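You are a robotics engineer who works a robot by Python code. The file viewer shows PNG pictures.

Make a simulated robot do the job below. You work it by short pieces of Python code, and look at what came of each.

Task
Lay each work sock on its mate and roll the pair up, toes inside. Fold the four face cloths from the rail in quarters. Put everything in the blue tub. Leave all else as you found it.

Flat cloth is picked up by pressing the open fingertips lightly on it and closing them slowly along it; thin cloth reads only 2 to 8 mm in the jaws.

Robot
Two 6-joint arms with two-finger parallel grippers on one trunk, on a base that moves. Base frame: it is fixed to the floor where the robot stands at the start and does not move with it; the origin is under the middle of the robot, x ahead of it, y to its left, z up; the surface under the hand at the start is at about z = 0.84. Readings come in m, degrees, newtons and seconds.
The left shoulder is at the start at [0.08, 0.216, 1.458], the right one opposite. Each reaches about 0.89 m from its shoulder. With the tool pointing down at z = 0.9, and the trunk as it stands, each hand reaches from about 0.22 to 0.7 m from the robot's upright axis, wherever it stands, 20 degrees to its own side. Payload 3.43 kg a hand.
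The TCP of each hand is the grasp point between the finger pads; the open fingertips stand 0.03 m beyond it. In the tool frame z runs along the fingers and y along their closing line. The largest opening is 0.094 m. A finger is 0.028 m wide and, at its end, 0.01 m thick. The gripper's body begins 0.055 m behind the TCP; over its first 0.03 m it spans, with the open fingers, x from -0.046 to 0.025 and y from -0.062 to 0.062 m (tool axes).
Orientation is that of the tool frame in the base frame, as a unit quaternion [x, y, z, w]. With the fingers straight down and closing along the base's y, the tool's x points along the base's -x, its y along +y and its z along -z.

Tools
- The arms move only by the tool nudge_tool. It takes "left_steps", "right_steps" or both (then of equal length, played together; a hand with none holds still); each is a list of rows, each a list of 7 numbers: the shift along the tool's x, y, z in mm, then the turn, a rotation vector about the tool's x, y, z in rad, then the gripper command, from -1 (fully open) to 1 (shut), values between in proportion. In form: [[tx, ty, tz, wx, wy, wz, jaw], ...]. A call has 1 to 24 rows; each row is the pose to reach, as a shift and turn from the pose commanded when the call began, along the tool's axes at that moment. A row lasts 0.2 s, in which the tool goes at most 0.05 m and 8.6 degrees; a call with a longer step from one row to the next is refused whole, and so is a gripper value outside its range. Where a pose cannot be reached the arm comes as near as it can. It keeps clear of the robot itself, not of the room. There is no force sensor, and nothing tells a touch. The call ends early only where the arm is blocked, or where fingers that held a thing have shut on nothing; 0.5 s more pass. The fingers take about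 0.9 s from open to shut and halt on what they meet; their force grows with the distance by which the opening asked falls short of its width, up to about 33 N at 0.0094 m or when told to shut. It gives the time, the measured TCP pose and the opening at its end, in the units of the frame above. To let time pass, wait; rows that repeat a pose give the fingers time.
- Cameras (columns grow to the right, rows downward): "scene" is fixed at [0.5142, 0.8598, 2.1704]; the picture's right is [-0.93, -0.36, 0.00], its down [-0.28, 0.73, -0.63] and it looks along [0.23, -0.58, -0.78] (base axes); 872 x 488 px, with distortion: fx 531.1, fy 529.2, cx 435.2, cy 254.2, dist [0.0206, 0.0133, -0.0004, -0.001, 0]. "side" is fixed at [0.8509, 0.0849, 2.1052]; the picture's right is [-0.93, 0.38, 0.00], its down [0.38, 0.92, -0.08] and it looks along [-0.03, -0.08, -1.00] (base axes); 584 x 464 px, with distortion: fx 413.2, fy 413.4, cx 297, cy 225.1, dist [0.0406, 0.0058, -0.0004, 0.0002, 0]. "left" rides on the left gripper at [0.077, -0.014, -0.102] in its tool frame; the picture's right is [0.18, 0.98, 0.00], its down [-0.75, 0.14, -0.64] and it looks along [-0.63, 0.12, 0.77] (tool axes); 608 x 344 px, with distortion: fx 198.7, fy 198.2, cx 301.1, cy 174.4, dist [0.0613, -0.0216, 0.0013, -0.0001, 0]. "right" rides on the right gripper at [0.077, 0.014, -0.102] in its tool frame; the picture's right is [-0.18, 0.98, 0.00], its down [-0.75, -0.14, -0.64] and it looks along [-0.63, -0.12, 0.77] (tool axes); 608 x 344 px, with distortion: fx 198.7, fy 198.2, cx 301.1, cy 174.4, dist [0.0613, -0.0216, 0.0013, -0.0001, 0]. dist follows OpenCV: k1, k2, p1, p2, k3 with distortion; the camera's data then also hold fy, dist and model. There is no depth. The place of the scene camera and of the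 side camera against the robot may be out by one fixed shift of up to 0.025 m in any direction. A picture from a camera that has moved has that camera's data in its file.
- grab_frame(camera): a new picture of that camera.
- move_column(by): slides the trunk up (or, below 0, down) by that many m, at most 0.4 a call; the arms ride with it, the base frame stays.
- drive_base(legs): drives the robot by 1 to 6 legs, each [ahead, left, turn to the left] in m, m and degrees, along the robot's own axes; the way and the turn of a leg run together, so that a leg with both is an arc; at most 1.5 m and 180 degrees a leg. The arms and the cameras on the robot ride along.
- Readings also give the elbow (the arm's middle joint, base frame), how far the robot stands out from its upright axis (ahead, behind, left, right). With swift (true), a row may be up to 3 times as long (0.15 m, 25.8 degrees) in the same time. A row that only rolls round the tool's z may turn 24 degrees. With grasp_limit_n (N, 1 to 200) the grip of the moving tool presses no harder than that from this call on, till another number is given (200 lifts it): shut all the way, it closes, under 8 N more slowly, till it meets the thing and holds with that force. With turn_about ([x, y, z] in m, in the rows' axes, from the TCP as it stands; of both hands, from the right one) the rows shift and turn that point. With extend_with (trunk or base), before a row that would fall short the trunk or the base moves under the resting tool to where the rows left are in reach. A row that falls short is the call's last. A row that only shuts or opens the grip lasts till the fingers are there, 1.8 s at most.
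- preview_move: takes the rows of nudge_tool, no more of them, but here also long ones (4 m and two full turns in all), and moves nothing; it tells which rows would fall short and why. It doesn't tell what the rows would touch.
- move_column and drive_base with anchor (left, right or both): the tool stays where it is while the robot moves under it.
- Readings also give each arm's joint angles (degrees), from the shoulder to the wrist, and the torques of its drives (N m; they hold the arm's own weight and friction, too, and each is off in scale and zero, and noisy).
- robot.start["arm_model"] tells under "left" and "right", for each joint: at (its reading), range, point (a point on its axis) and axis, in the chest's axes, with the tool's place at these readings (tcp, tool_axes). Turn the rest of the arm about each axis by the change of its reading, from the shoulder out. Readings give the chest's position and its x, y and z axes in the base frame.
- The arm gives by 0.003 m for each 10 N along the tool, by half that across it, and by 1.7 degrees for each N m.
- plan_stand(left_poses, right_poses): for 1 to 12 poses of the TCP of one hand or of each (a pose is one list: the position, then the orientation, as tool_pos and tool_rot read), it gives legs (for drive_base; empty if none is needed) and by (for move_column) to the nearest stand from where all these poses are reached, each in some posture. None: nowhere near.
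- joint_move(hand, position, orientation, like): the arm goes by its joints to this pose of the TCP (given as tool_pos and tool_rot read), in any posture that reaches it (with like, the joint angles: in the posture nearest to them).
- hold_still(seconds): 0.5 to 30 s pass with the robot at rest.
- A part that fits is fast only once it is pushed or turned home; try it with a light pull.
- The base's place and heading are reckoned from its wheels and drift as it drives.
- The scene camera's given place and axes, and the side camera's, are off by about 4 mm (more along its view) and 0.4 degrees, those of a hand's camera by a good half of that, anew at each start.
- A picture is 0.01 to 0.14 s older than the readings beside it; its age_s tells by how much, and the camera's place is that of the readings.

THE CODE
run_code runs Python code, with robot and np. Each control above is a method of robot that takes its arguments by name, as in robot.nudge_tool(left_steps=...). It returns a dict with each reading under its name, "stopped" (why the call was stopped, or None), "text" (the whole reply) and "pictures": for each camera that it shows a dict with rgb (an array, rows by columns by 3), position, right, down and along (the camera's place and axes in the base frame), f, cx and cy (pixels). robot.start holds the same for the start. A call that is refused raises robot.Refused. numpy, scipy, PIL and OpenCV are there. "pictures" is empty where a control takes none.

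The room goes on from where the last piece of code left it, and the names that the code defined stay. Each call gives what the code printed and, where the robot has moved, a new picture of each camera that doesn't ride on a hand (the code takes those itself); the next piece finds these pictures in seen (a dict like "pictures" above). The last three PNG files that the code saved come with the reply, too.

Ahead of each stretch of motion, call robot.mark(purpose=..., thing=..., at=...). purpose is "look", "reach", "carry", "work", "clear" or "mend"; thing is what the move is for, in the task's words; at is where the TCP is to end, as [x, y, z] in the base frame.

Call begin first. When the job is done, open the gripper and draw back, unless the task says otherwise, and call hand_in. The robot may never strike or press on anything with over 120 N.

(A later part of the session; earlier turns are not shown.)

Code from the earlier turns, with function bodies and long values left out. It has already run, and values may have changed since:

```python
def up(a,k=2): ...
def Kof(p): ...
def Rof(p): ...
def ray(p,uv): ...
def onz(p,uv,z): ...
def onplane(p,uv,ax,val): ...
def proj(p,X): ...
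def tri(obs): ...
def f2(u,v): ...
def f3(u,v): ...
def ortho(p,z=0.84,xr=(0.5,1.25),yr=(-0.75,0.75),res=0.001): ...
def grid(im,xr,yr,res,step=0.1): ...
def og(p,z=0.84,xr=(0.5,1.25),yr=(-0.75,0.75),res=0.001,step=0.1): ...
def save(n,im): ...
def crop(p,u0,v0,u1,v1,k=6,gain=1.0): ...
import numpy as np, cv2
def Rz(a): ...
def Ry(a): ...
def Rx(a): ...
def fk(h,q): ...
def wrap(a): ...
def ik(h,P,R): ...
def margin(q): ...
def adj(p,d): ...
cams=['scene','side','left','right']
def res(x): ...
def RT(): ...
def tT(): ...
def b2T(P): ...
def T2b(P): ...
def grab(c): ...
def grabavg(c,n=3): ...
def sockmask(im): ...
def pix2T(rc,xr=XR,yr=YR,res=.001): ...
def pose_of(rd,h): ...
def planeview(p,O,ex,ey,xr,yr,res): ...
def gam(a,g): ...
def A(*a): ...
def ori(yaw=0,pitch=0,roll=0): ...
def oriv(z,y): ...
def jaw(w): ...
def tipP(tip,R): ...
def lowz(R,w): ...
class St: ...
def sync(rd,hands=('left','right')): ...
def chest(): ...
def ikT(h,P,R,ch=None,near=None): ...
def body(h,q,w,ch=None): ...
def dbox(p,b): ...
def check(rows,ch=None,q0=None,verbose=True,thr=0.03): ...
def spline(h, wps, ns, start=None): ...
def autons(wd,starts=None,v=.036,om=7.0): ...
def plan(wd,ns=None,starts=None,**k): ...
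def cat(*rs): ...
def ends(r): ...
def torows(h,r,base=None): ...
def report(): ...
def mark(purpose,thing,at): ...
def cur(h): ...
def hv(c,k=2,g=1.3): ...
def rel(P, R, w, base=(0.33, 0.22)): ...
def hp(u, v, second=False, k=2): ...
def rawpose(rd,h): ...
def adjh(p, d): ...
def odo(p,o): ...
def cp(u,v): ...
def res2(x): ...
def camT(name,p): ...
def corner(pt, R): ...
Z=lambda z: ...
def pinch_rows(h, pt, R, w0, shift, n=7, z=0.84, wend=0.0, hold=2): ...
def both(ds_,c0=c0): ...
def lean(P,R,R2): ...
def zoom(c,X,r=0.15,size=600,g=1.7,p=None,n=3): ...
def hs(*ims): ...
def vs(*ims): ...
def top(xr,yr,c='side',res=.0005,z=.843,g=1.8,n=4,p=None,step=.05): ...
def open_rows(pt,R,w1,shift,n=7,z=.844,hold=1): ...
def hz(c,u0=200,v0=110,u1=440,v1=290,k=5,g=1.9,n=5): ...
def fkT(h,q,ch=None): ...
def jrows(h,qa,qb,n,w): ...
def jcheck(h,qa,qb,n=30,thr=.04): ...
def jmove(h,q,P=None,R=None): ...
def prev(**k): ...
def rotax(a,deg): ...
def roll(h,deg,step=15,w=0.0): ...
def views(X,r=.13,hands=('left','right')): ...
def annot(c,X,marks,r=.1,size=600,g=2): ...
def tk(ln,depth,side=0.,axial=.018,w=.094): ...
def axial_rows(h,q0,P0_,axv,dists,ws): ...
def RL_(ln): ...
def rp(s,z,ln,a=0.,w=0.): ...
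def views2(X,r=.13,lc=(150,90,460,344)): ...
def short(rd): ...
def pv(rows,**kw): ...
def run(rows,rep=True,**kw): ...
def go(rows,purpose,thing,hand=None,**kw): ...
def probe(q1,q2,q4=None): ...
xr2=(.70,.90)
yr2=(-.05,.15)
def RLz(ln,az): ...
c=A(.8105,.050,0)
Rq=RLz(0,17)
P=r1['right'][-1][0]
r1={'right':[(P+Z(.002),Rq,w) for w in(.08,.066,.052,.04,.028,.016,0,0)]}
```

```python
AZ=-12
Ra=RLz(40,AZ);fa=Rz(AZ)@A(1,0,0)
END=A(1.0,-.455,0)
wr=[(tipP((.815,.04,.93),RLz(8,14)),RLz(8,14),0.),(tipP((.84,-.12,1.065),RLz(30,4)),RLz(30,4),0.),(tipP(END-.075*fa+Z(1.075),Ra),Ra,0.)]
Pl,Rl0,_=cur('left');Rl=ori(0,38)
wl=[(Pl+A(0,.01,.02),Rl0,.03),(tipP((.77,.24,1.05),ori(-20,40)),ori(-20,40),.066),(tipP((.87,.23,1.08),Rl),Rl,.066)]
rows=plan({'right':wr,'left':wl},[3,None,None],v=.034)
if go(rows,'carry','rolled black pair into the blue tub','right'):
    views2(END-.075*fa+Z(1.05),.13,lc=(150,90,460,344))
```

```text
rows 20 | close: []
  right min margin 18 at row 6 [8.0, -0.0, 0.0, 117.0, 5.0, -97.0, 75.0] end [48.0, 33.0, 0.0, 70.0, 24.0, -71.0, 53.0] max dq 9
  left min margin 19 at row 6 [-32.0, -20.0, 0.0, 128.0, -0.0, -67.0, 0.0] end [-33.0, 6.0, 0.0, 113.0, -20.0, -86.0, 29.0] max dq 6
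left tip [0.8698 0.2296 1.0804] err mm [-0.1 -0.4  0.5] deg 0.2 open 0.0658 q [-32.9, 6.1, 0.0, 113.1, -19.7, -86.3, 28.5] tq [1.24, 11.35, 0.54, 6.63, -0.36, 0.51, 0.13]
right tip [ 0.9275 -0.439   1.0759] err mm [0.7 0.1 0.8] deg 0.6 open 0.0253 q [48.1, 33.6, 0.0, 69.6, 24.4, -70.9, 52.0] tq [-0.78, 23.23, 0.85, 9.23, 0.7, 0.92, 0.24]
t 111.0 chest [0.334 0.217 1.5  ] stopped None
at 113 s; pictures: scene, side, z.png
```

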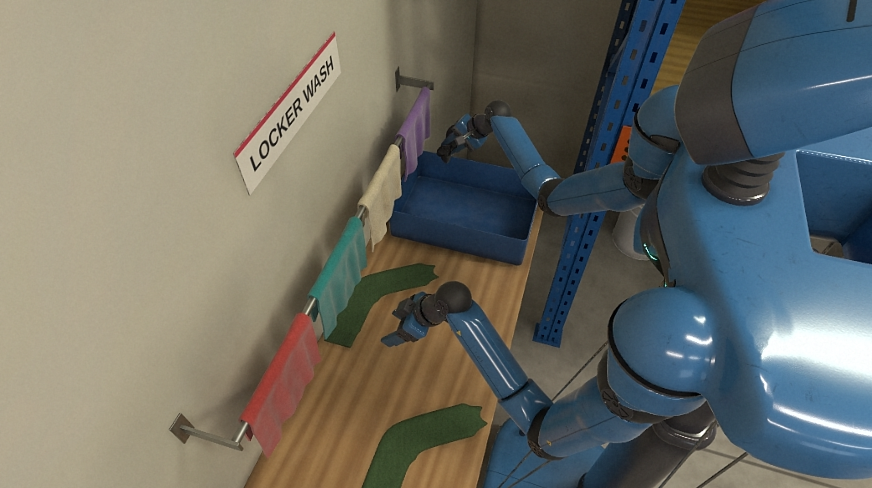

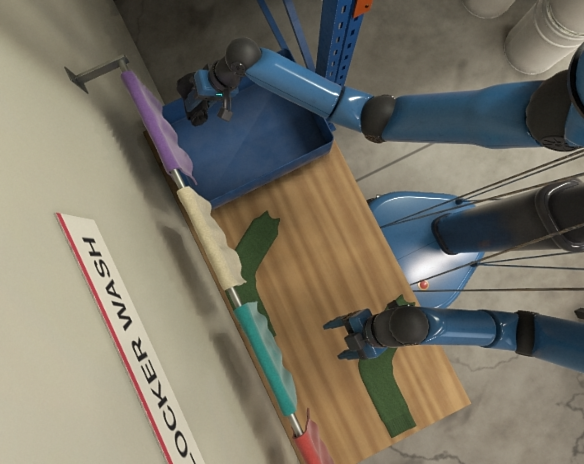

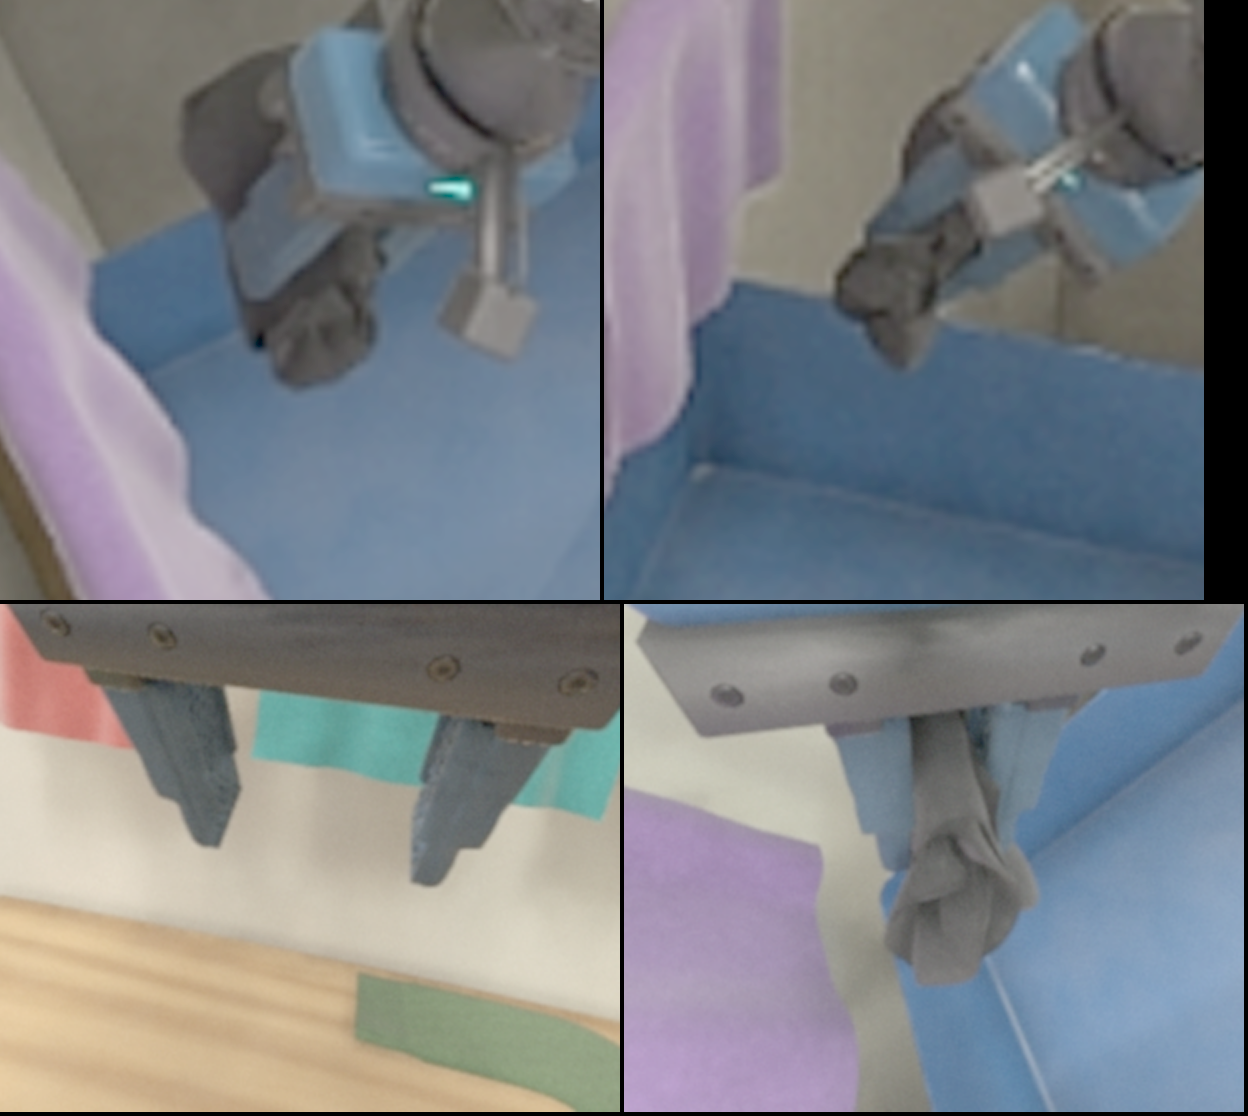

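```python
Rb=RLz(50,AZ)
C,Rc=chest();ch2=(C-Z(.15),Rc)
st={'right':(cur('right')[0]-Z(.15),Ra,0.)}
r1=plan({'right':[(tipP(END-.045*fa+Z(.89),RLz(45,AZ)),RLz(45,AZ),0.),(tipP(END+Z(.868),Rb),Rb,0.)]},[3,3],starts=st)
check({'right':[st['right']]+r1['right']},ch2,thr=.03)
mark('carry','rolled black pair into the blue tub',r1['right'][-1][0])
rd=robot.move_column(by=-.15);sync(rd)
r1=plan({'right':[(tipP(END-.045*fa+Z(.89),RLz(45,AZ)),RLz(45,AZ),0.),(tipP(END+Z(.868),Rb),Rb,0.)]},[3,3])
if go(r1,'carry','rolled black pair into the blue tub'):
    views2(END+Z(.87),.11,lc=(150,90,460,344))
```

```text
rows 7 | close: [(('right', 'table', 'tip'), 0.024, 'tip', 6)]
  right min margin 31 at row 6 [45.0, 45.0, 0.0, 33.0, 40.0, -41.0, 34.0] end [45.0, 45.0, 0.0, 33.0, 40.0, -41.0, 34.0] max dq 11
rows 6 | close: []
  right min margin 31 at row 5 [45.0, 45.0, 0.0, 33.0, 40.0, -41.0, 34.0] end [45.0, 45.0, 0.0, 33.0, 40.0, -41.0, 34.0] max dq 11
left tip [0.8703 0.2292 0.9301] err mm [-0.1  0.1 -0.7] deg 0.0 open 0.0658 q [-32.9, 6.1, 0.0, 113.0, -19.7, -86.2, 28.6] tq [0.73, 11.23, 0.61, 6.69, -0.4, 0.37, 0.16]
right tip [ 0.9997 -0.4554  0.8668] err mm [-0.2 -0.3 -1.1] deg 0.5 open 0.0252 q [45.3, 45.1, 0.0, 33.2, 39.7, -40.9, 34.5] tq [-0.47, 26.15, 0.44, 8.5, 0.79, 0.48, 0.15]
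t 118.0 chest [0.335 0.216 1.35 ] stopped None
at 118 s; pictures: scene, side, z.png
```

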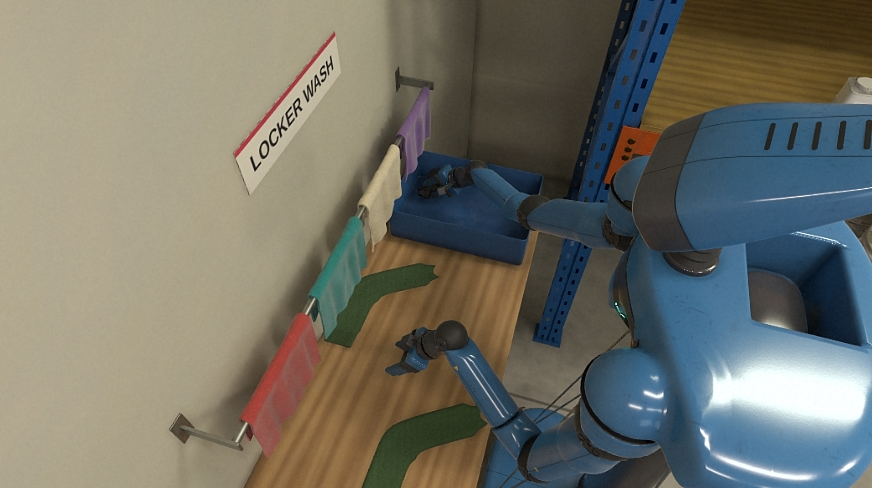

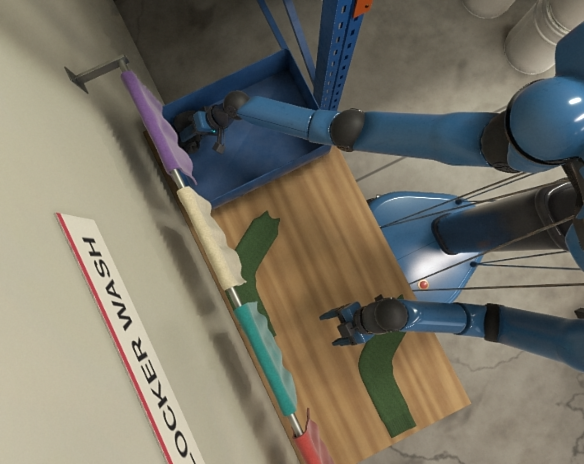

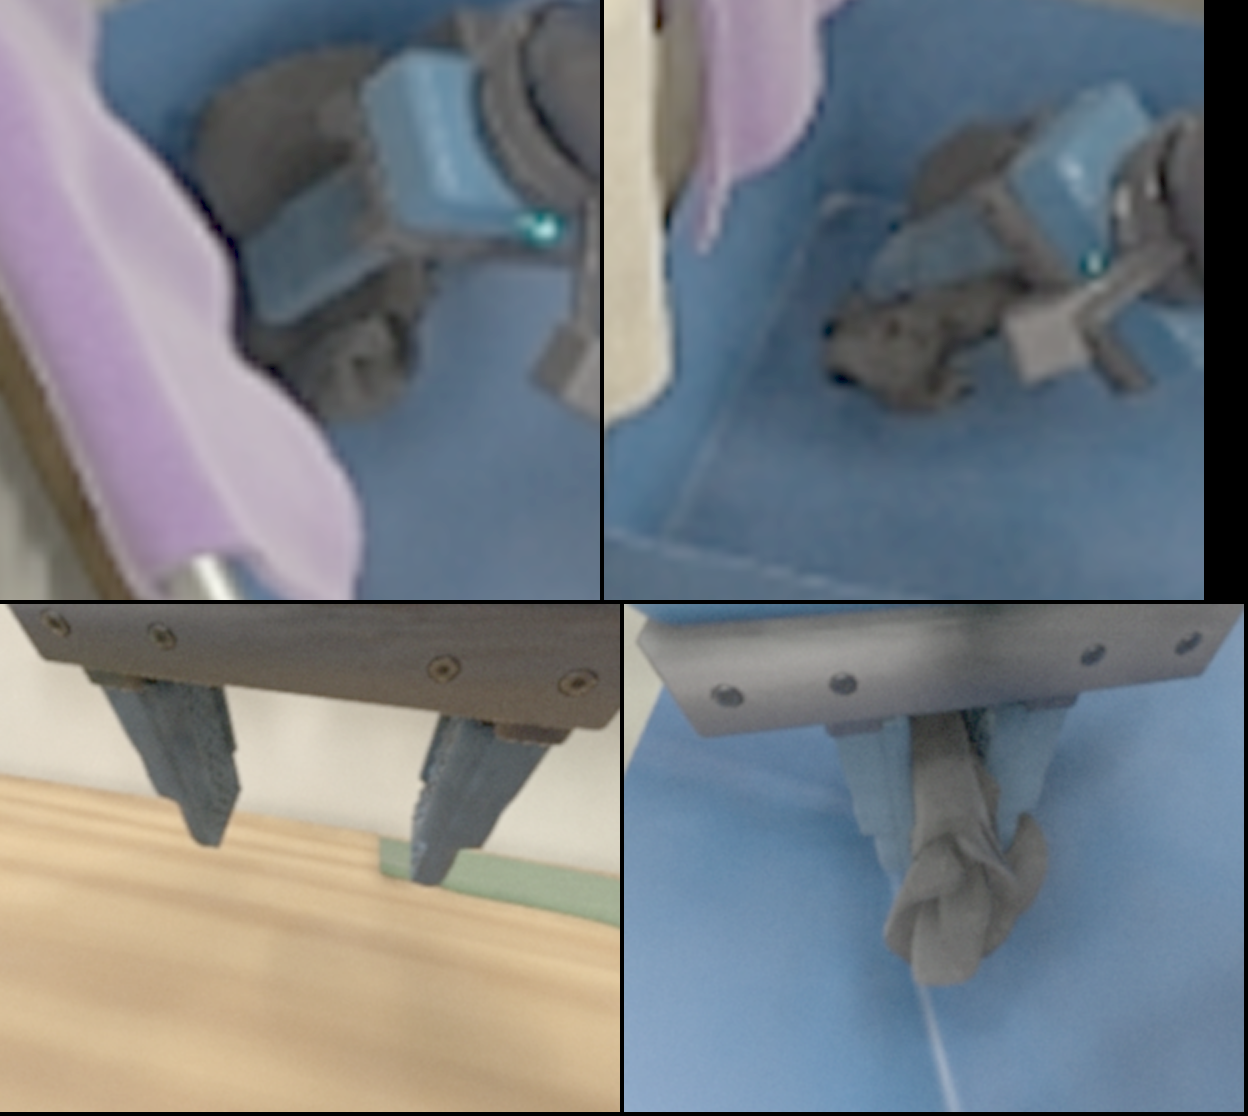

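```python
def release_rows(h,w0,w1,n=5,back=.006):
    P,R,_=cur(h);y_=R[:,1]*np.sign(R[2,1]);f=R[:,2]*A(1,1,0);f/=np.linalg.norm(f)
    return [(P+y_*(w1-w0)/2*max(0,(i-.6)/(n-.6))-f*back*i/n+Z(.001),R,w0+(w1-w0)*i/n) for i in range(1,n+1)]
r1={'right':release_rows('right',.025,.074)}
Pe,R,_=r1['right'][-1]
r2=plan({'right':[(Pe-.03*fa+Z(.004),R,.078),(Pe-.075*fa+Z(.03),RLz(45,AZ),.078),(tipP((.89,-.41,1.01),RLz(30,0)),RLz(30,0),.07)]},[3,3,4],starts=ends(r1))
if go(cat(r1,r2),'clear','rolled black pair'):
    views2(END+A(-.02,0,.87),.10,lc=(150,90,460,344))
```

```text
rows 15 | close: [(('right', 'table', 'tip'), 0.014, 'tip', 0)]
  right min margin 17 at row 14 [49.0, 38.0, 0.0, 82.0, 22.0, -98.0, 49.0] end [49.0, 38.0, 0.0, 82.0, 22.0, -98.0, 49.0] max dq 9
left tip [0.8702 0.2292 0.9302] err mm [-0.2  0.1 -0.6] deg 0.0 open 0.0658 q [-32.9, 6.1, 0.0, 113.0, -19.7, -86.2, 28.6] tq [0.49, 10.95, 0.9, 6.48, -0.42, 0.5, 0.15]
right tip [ 0.8895 -0.4092  1.009 ] err mm [-0.4  0.9 -1. ] deg 0.2 open 0.0694 q [48.5, 37.7, 0.0, 82.4, 22.1, -98.6, 48.8] tq [-0.04, 24.81, 0.66, 7.36, 0.72, 0.63, 0.02]
t 121.9 chest [0.334 0.216 1.35 ] stopped None
at 122 s; pictures: scene, side, z.png
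```

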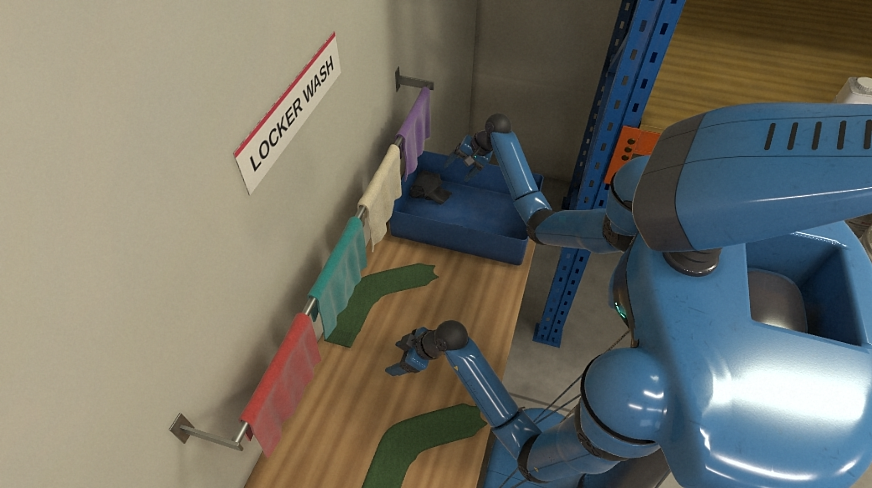

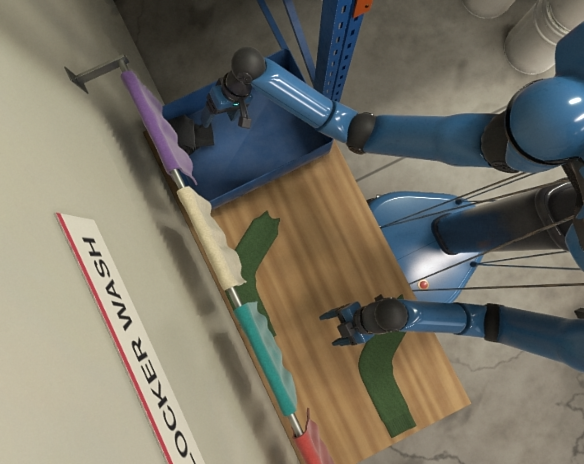

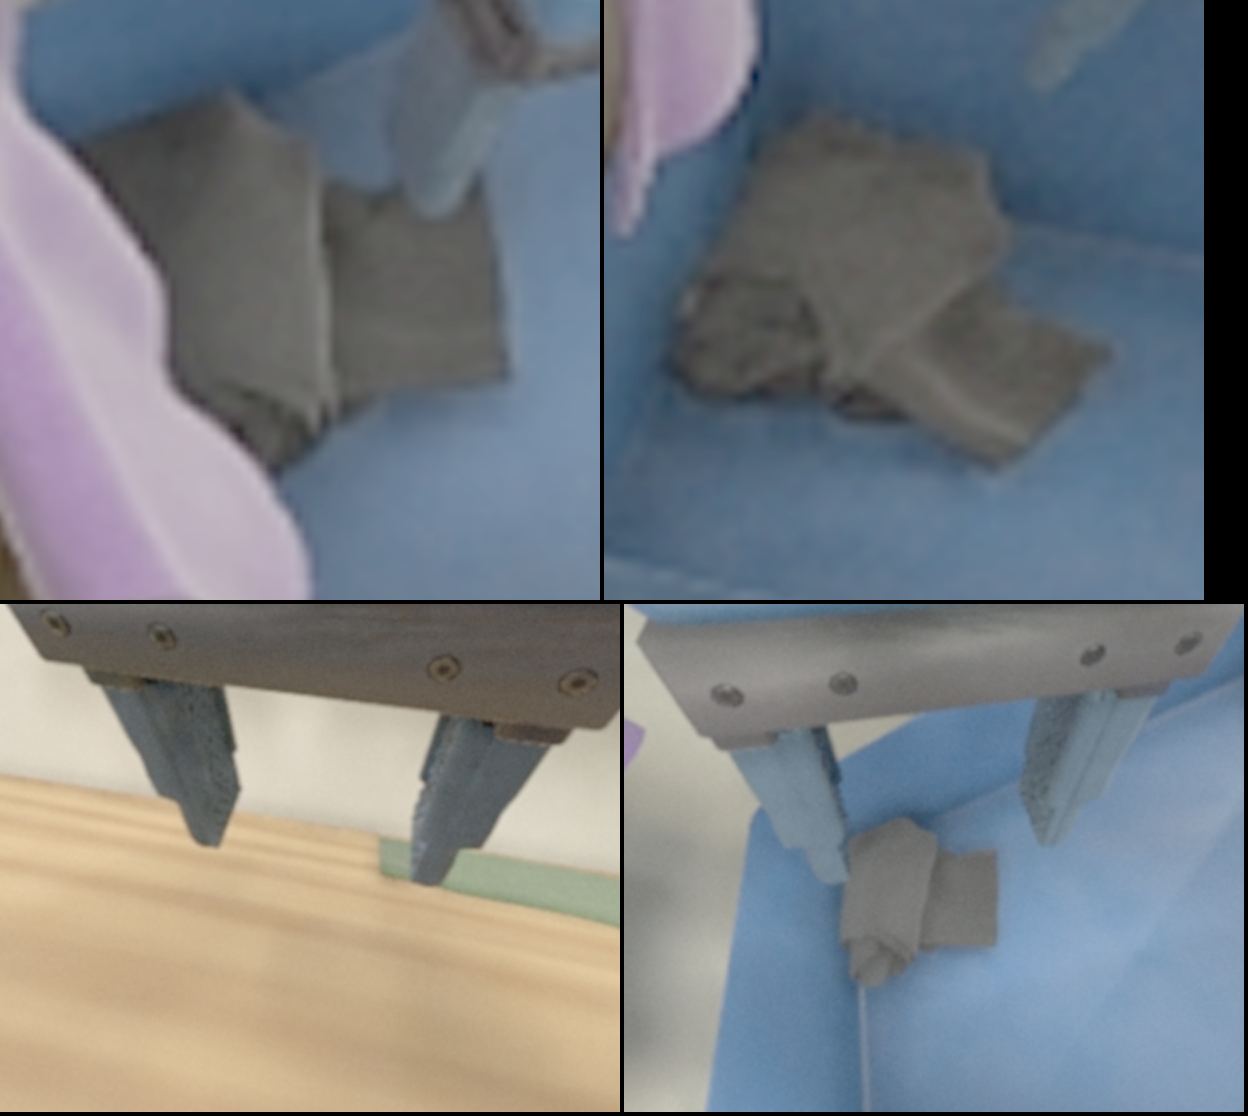

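```python
Sx={c:grabavg(c,4) for c in('side','scene','right')}
xr2=(.88,1.08);yr2=(-.56,-.36)
save('z.png',vs(*[hs(*[top(xr2,yr2,c,.0005,z,2.3,p=Sx[c],step=.02) for c in Sx]) for z in(.846,.89)]))
save('h.png',hz('right',240,170,360,300,7,2.4))
```

```text
at 122 s; pictures: z.png, h.png
```

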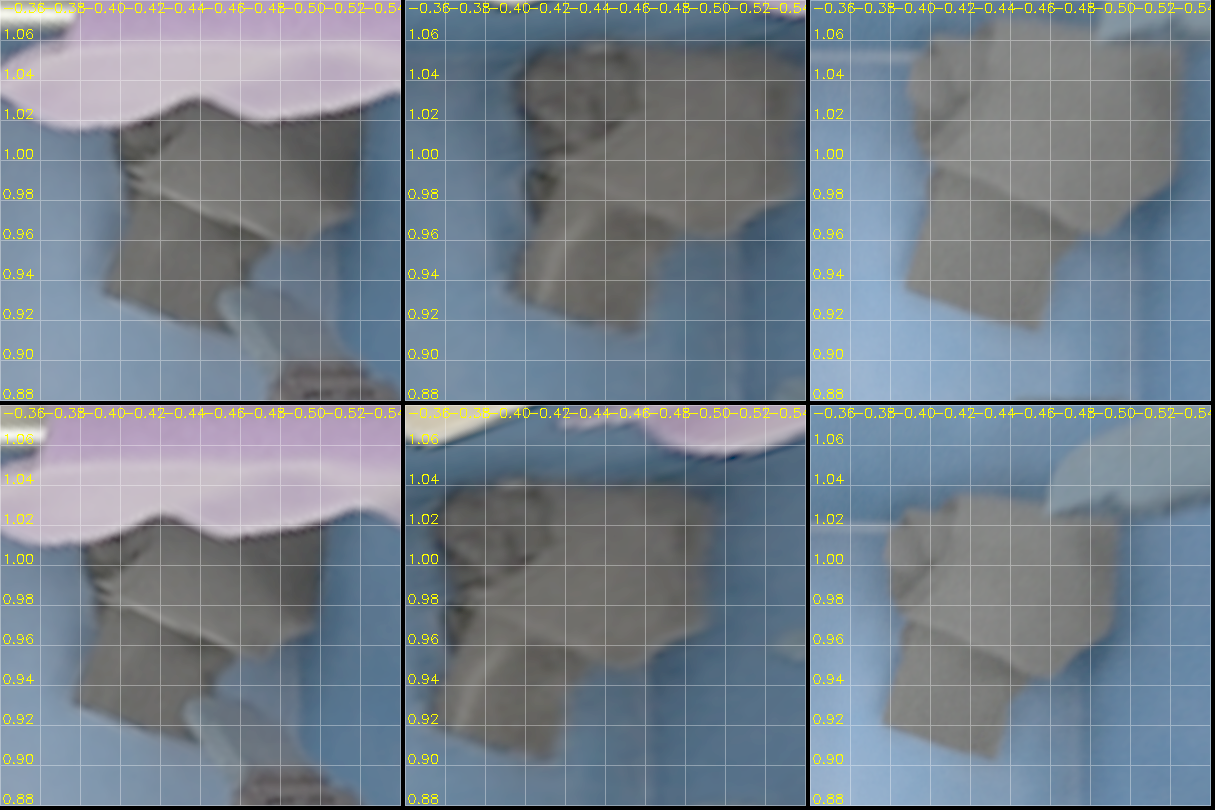

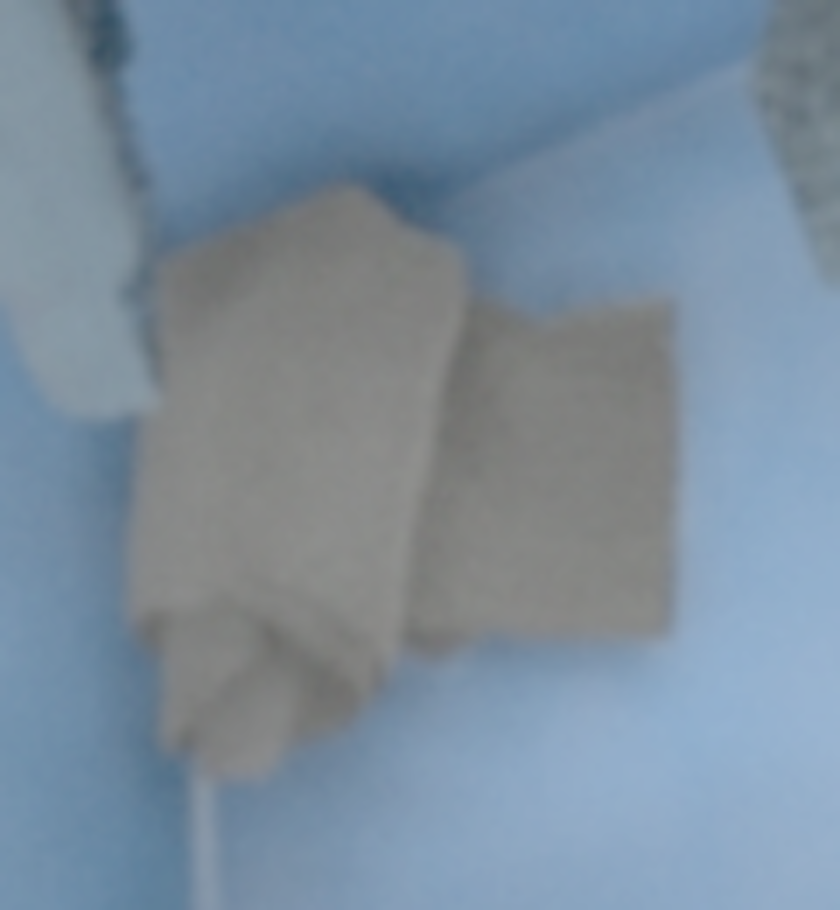

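```python
Rs=RLz(52,-21);fs=Rz(-17)@A(1,0,0)
def ct(s,z,R=Rs): return (tipP(A(1.022,-.466,0)-s*fs+Z(z)+.011*R[:,1],R),R,0.004)
rows=plan({'right':[ct(.03,.945),ct(.003,.905),ct(0,.882),ct(.035,.881),ct(.075,.878),ct(.11,.870)]},[4,3,2,3,3,3])
if go(rows,'mend','roll the black pair onto its loose cuff'):
    views2(A(.97,-.46,.87),.11,lc=(150,90,460,344))
```

```text
rows 18 | close: [(('right', 'tubL', 'arm'), 0.014, 'fore', 17), (('right', 'purple', 'arm'), 0.009, 'body', 3)]
  right min margin 28 at row 8 [42.0, 48.0, 0.0, 30.0, 32.0, -33.0, 49.0] end [47.0, 24.0, 0.0, 71.0, 28.0, -49.0, 54.0] max dq 12
left tip [0.8701 0.2294 0.9302] err mm [-0.3  0.3 -0.6] deg 0.0 open 0.0658 q [-32.9, 6.1, 0.0, 113.0, -19.7, -86.2, 28.6] tq [0.6, 10.91, 0.52, 6.78, -0.43, 0.43, 0.11]
right tip [ 0.9224 -0.436   0.8784] err mm [-0.7  0.4 -0.2] deg 0.2 open 0.0058 q [47.5, 23.8, 0.0, 71.0, 27.5, -49.4, 54.1] tq [0.33, 19.41, 0.65, 8.27, 0.74, 0.66, 0.06]
t 125.9 chest [0.334 0.217 1.35 ] stopped None
at 126 s; pictures: scene, side, z.png
```

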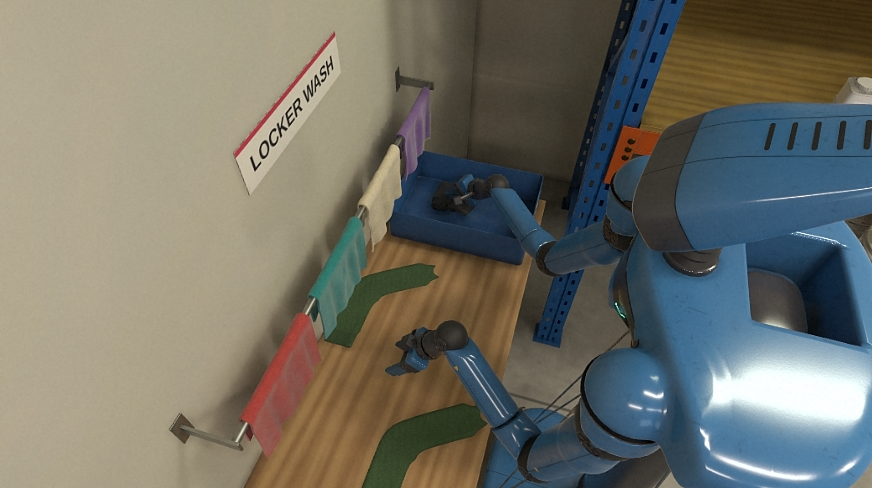

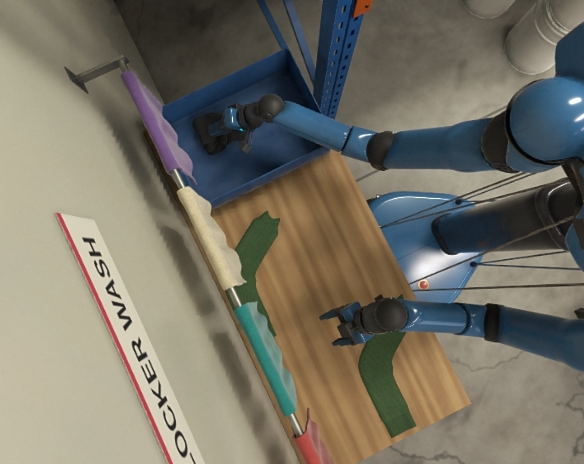

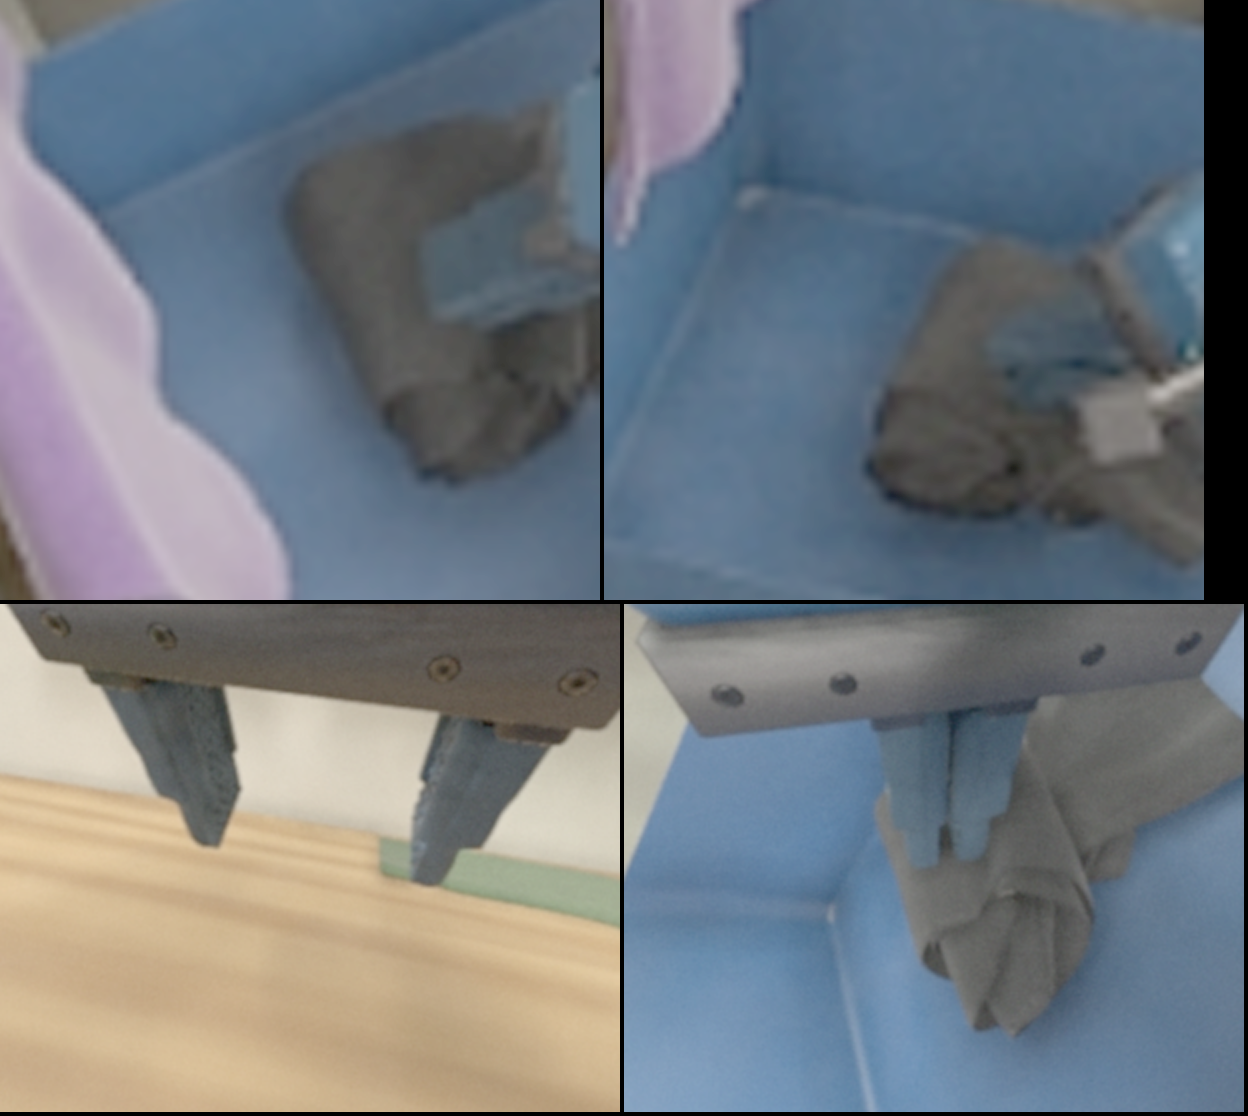

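```python
def ct2(p,z,ln,az=-18,w=.004): R=RLz(ln,az);return (tipP(A(p[0],p[1],z)+.011*R[:,1],R),R,w)
r1=plan({'right':[ct2((.86,-.42),.870,36),ct2((.785,-.40),.871,18)]},[4,4])
r2=plan({'right':[ct2((.785,-.40),.90,15),ct2((.79,-.40),.965,10,-10,.09)]},[2,4],starts=ends(r1))
if go(cat(r1,r2),'mend','roll the black pair onto its loose cuff'):
    mark('mend','roll the black pair onto its loose cuff',cur('right')[0])
    rd=robot.drive_base(legs=[[0,-.16,0]],anchor='right');sync(rd);print(short(rd),rd['robot x, y, heading']);report()
    views2(A(.78,-.40,.87),.12,lc=(150,90,460,344))
```

```text
rows 14 | close: []
  right min margin 3 at row 13 [48.0, 34.0, 0.0, 86.0, 7.0, -112.0, 54.0] end [48.0, 34.0, 0.0, 86.0, 7.0, -112.0, 54.0] max dq 6
left tip [0.8703 0.2292 0.9301] err mm [-0.1  0.1 -0.7] deg 0.0 open 0.0658 q [-32.9, 6.1, 0.0, 113.0, -19.7, -86.2, 28.6] tq [0.81, 11.0, 0.58, 7.03, -0.41, 0.34, 0.12]
right tip [ 0.8004 -0.4014  0.9659] err mm [-0.2  0.4 -1. ] deg 0.4 open 0.0895 q [48.5, 33.9, 0.0, 86.4, 6.7, -112.4, 54.7] tq [-0.26, 22.43, 1.29, 7.1, 0.33, 0.23, 0.06]
t 129.3 chest [0.335 0.216 1.35 ] stopped None
[] [0.3126, 0.2015, 3.9]
left tip [0.87   0.1936 0.9301] err mm [0. 0. 0.] deg 0.0 open 0.0658 q [-32.9, 6.1, 0.0, 113.0, -19.7, -86.2, 28.6] tq [0.68, 11.05, 0.13, 6.37, -0.45, 0.44, 0.09]
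right tip [ 0.7997 -0.4012  0.9652] err mm [0. 0. 0.] deg 0.0 open 0.0895 q [45.8, 30.0, 0.0, 93.3, 6.4, -115.0, 57.3] tq [-0.12, 21.65, 0.58, 7.26, 0.42, 0.15, 0.07]
t 130.6 chest [0.334 0.181 1.35 ] stopped None
at 131 s; pictures: scene, side, z.png
```

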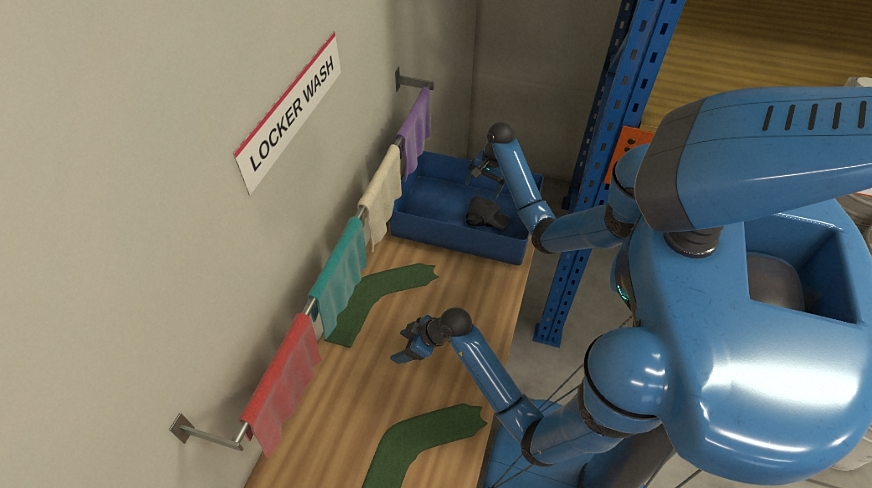

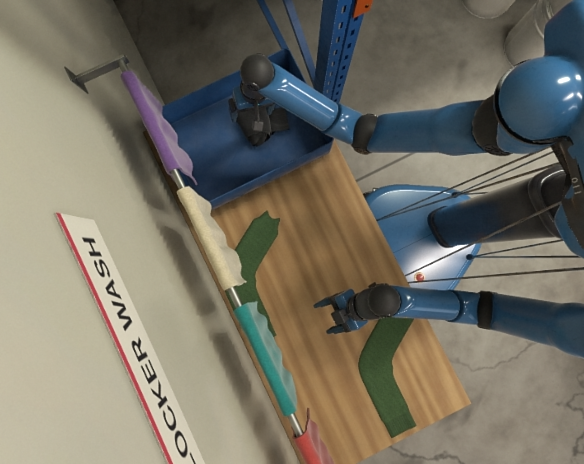

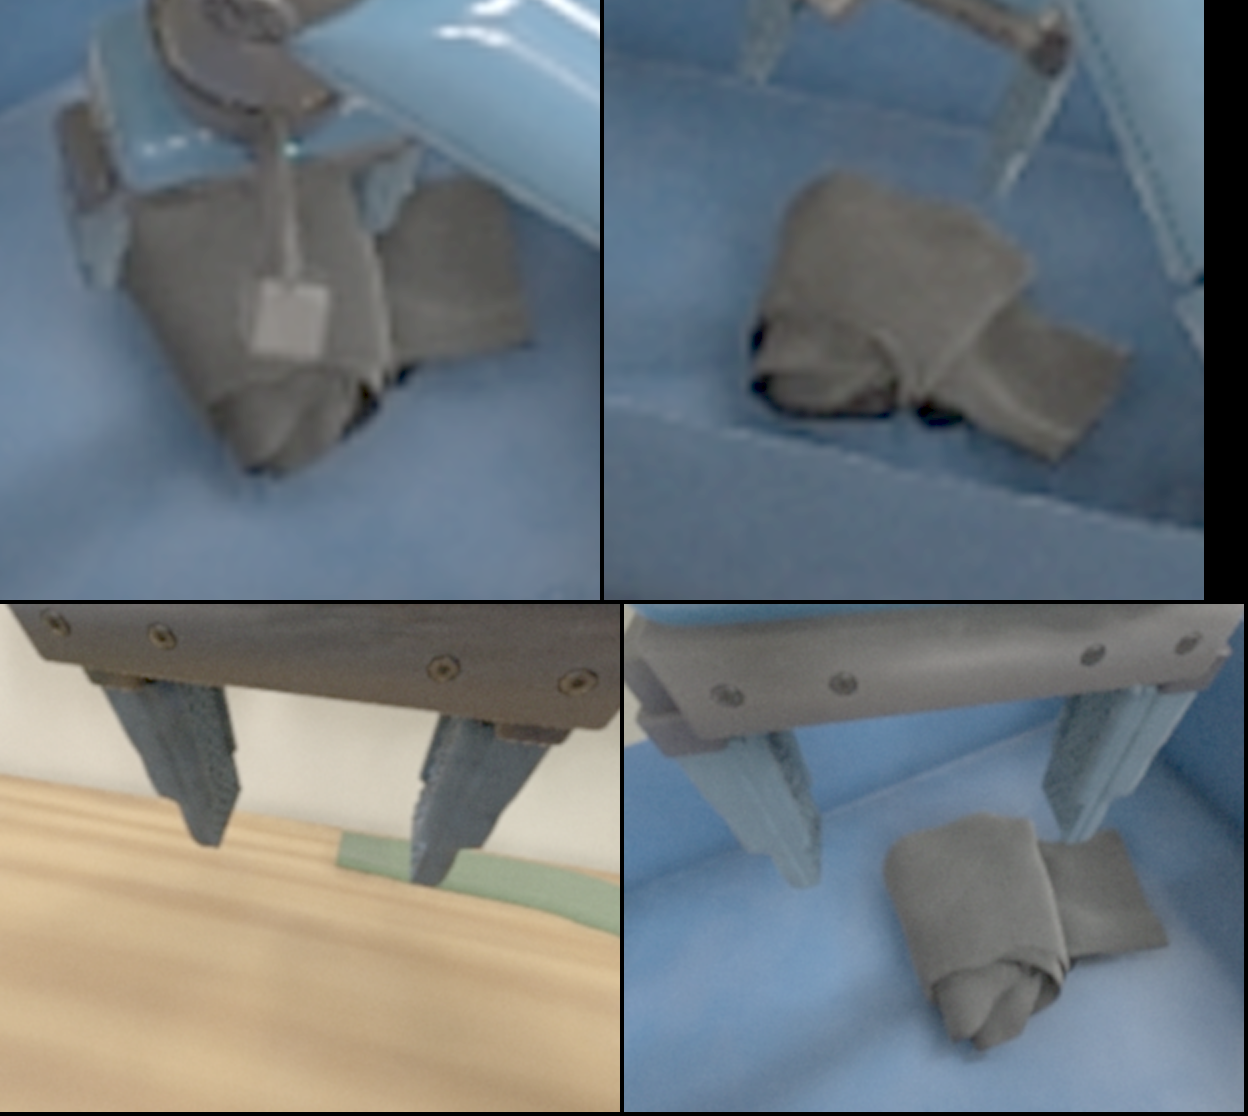

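```python
rd=robot.move_column(by=.06);sync(rd)
rd=robot.drive_base(legs=[[0,-.125,0]]);sync(rd);print(short(rd),rd['robot x, y, heading']);report()
Sx={c:grabavg(c,3) for c in cams}
xr2=(.64,.86);yr2=(-.5,-.3)
save('z.png',vs(*[hs(*[top(xr2,yr2,c,.0005,z,2.3,p=Sx[c],step=.02) for c in('side','scene','right')]) for z in(.846,.88)]))
save('h.png',hs(top((.8,1.15),(-.2,.25),'left',.001,.842,1.3,p=Sx['left']),top((.8,1.15),(-.2,.25),'scene',.001,.842,1.3,p=Sx['scene'])))
```

```text
[] [0.3236, 0.0804, 3.9]
left tip [0.8689 0.0671 0.9901] err mm [0. 0. 0.] deg 0.0 open 0.0658 q [-33.0, 6.1, 0.0, 113.1, -19.8, -86.3, 28.6] tq [0.68, 11.28, 0.58, 6.52, -0.47, 0.4, 0.16]
right tip [ 0.7992 -0.5278  1.0233] err mm [0. 0. 0.] deg 0.0 open 0.0895 q [45.8, 30.0, 0.0, 93.2, 6.5, -115.1, 57.3] tq [-0.99, 20.84, 1.06, 7.21, 0.32, 0.04, 0.11]
t 133.1 chest [0.334 0.053 1.41 ] stopped None
at 133 s; pictures: scene, side, z.png, h.png
```

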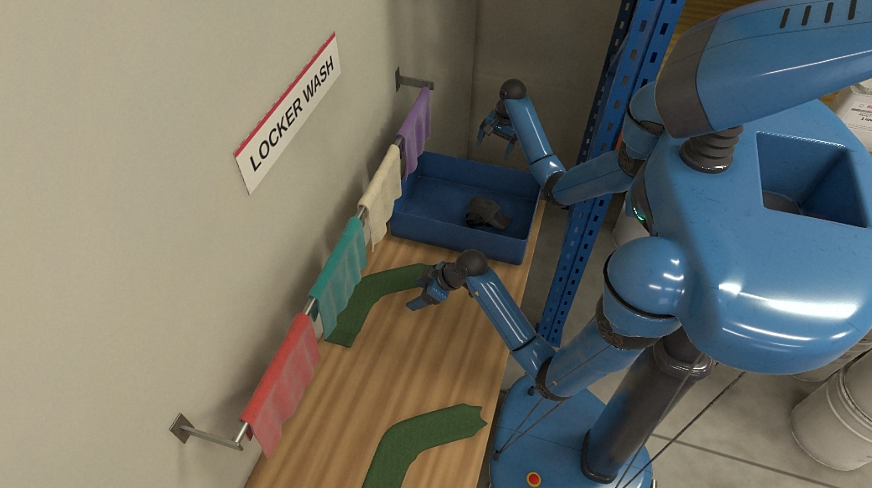

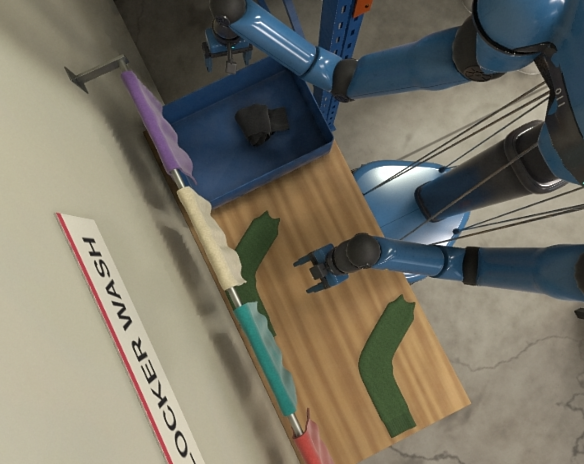

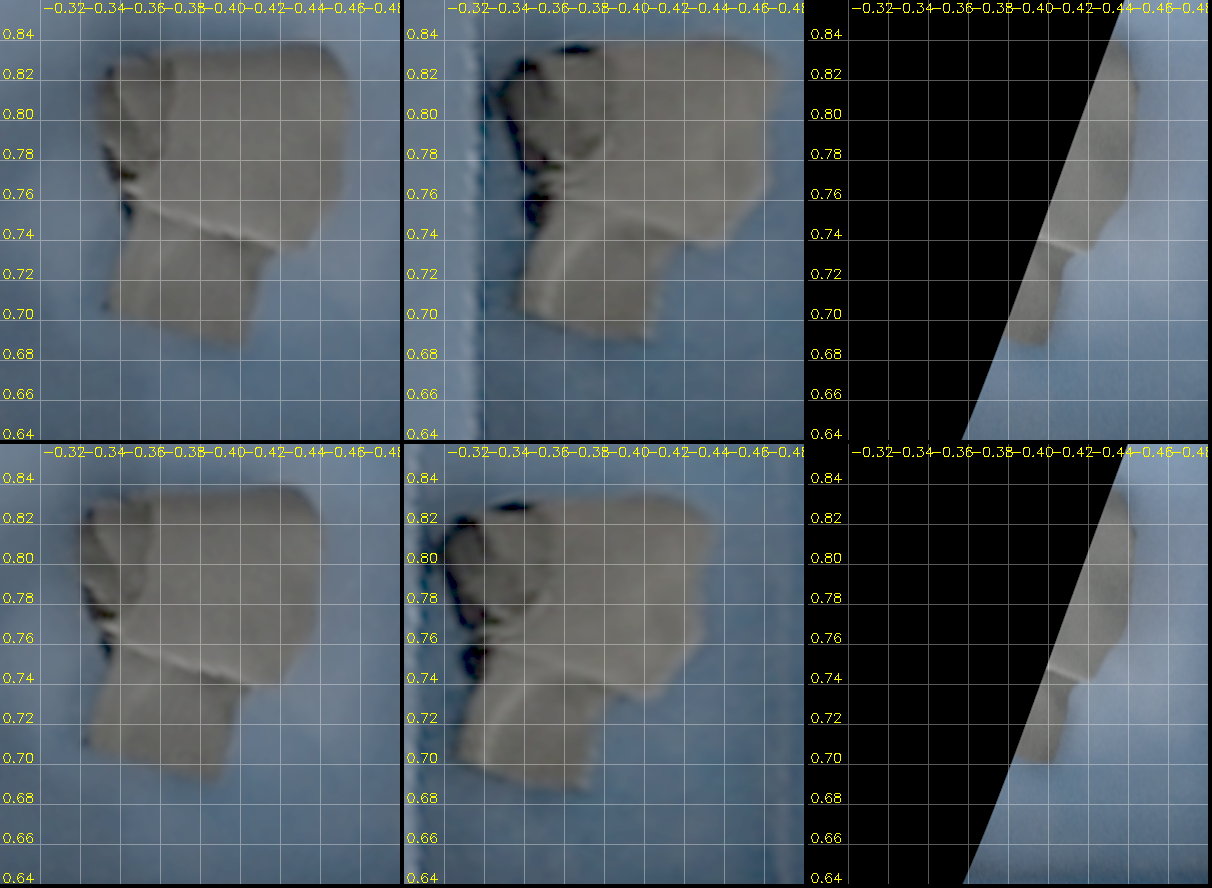

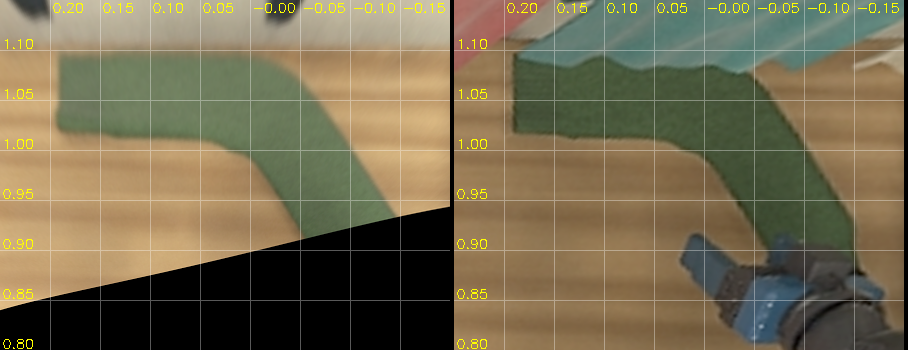

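```python
az=-8;f_=Rz(az)@A(1,0,0);Rq=RLz(-8,az);c=A(.8145,-.392,0)
r1=plan({'right':[(tipP((.805,-.45,.985),RLz(9,-10)),RLz(9,-10),.075),(tipP(c+Z(.915),RLz(0,az)),RLz(0,az),.064),(tipP(c+Z(.8535),Rq),Rq,.064)]},[3,3,4])
if go(r1,'mend','roll the black pair onto its loose cuff'):
    save('h.png',hz('right',150,130,470,344,3,2.2,2))
```

```text
rows 10 | close: [(('right', 'table', 'tip'), 0.008, 'tip', 9)]
  right min margin -0 at row 0 [43.0, 27.0, 0.0, 97.0, 6.0, -115.0, 60.0] end [28.0, 23.0, 0.0, 74.0, -3.0, -104.0, 69.0] max dq 5
left tip [0.8689 0.0712 0.9903] err mm [-0.1  4.2  0.2] deg 0.3 open 0.0658 q [-32.9, 6.1, 0.0, 113.1, -19.7, -86.3, 28.5] tq [0.64, 11.2, 0.06, 5.94, -0.44, 0.53, 0.16]
right tip [ 0.8142 -0.3888  0.8561] err mm [-0.2  3.3  2.6] deg 0.4 open 0.0657 q [28.1, 22.9, 0.0, 73.6, -3.2, -104.0, 68.9] tq [-1.09, 17.3, 0.84, 6.32, 0.07, 0.36, 0.16]
t 135.4 chest [0.333 0.058 1.41 ] stopped None
at 136 s; pictures: scene, side, h.png
```

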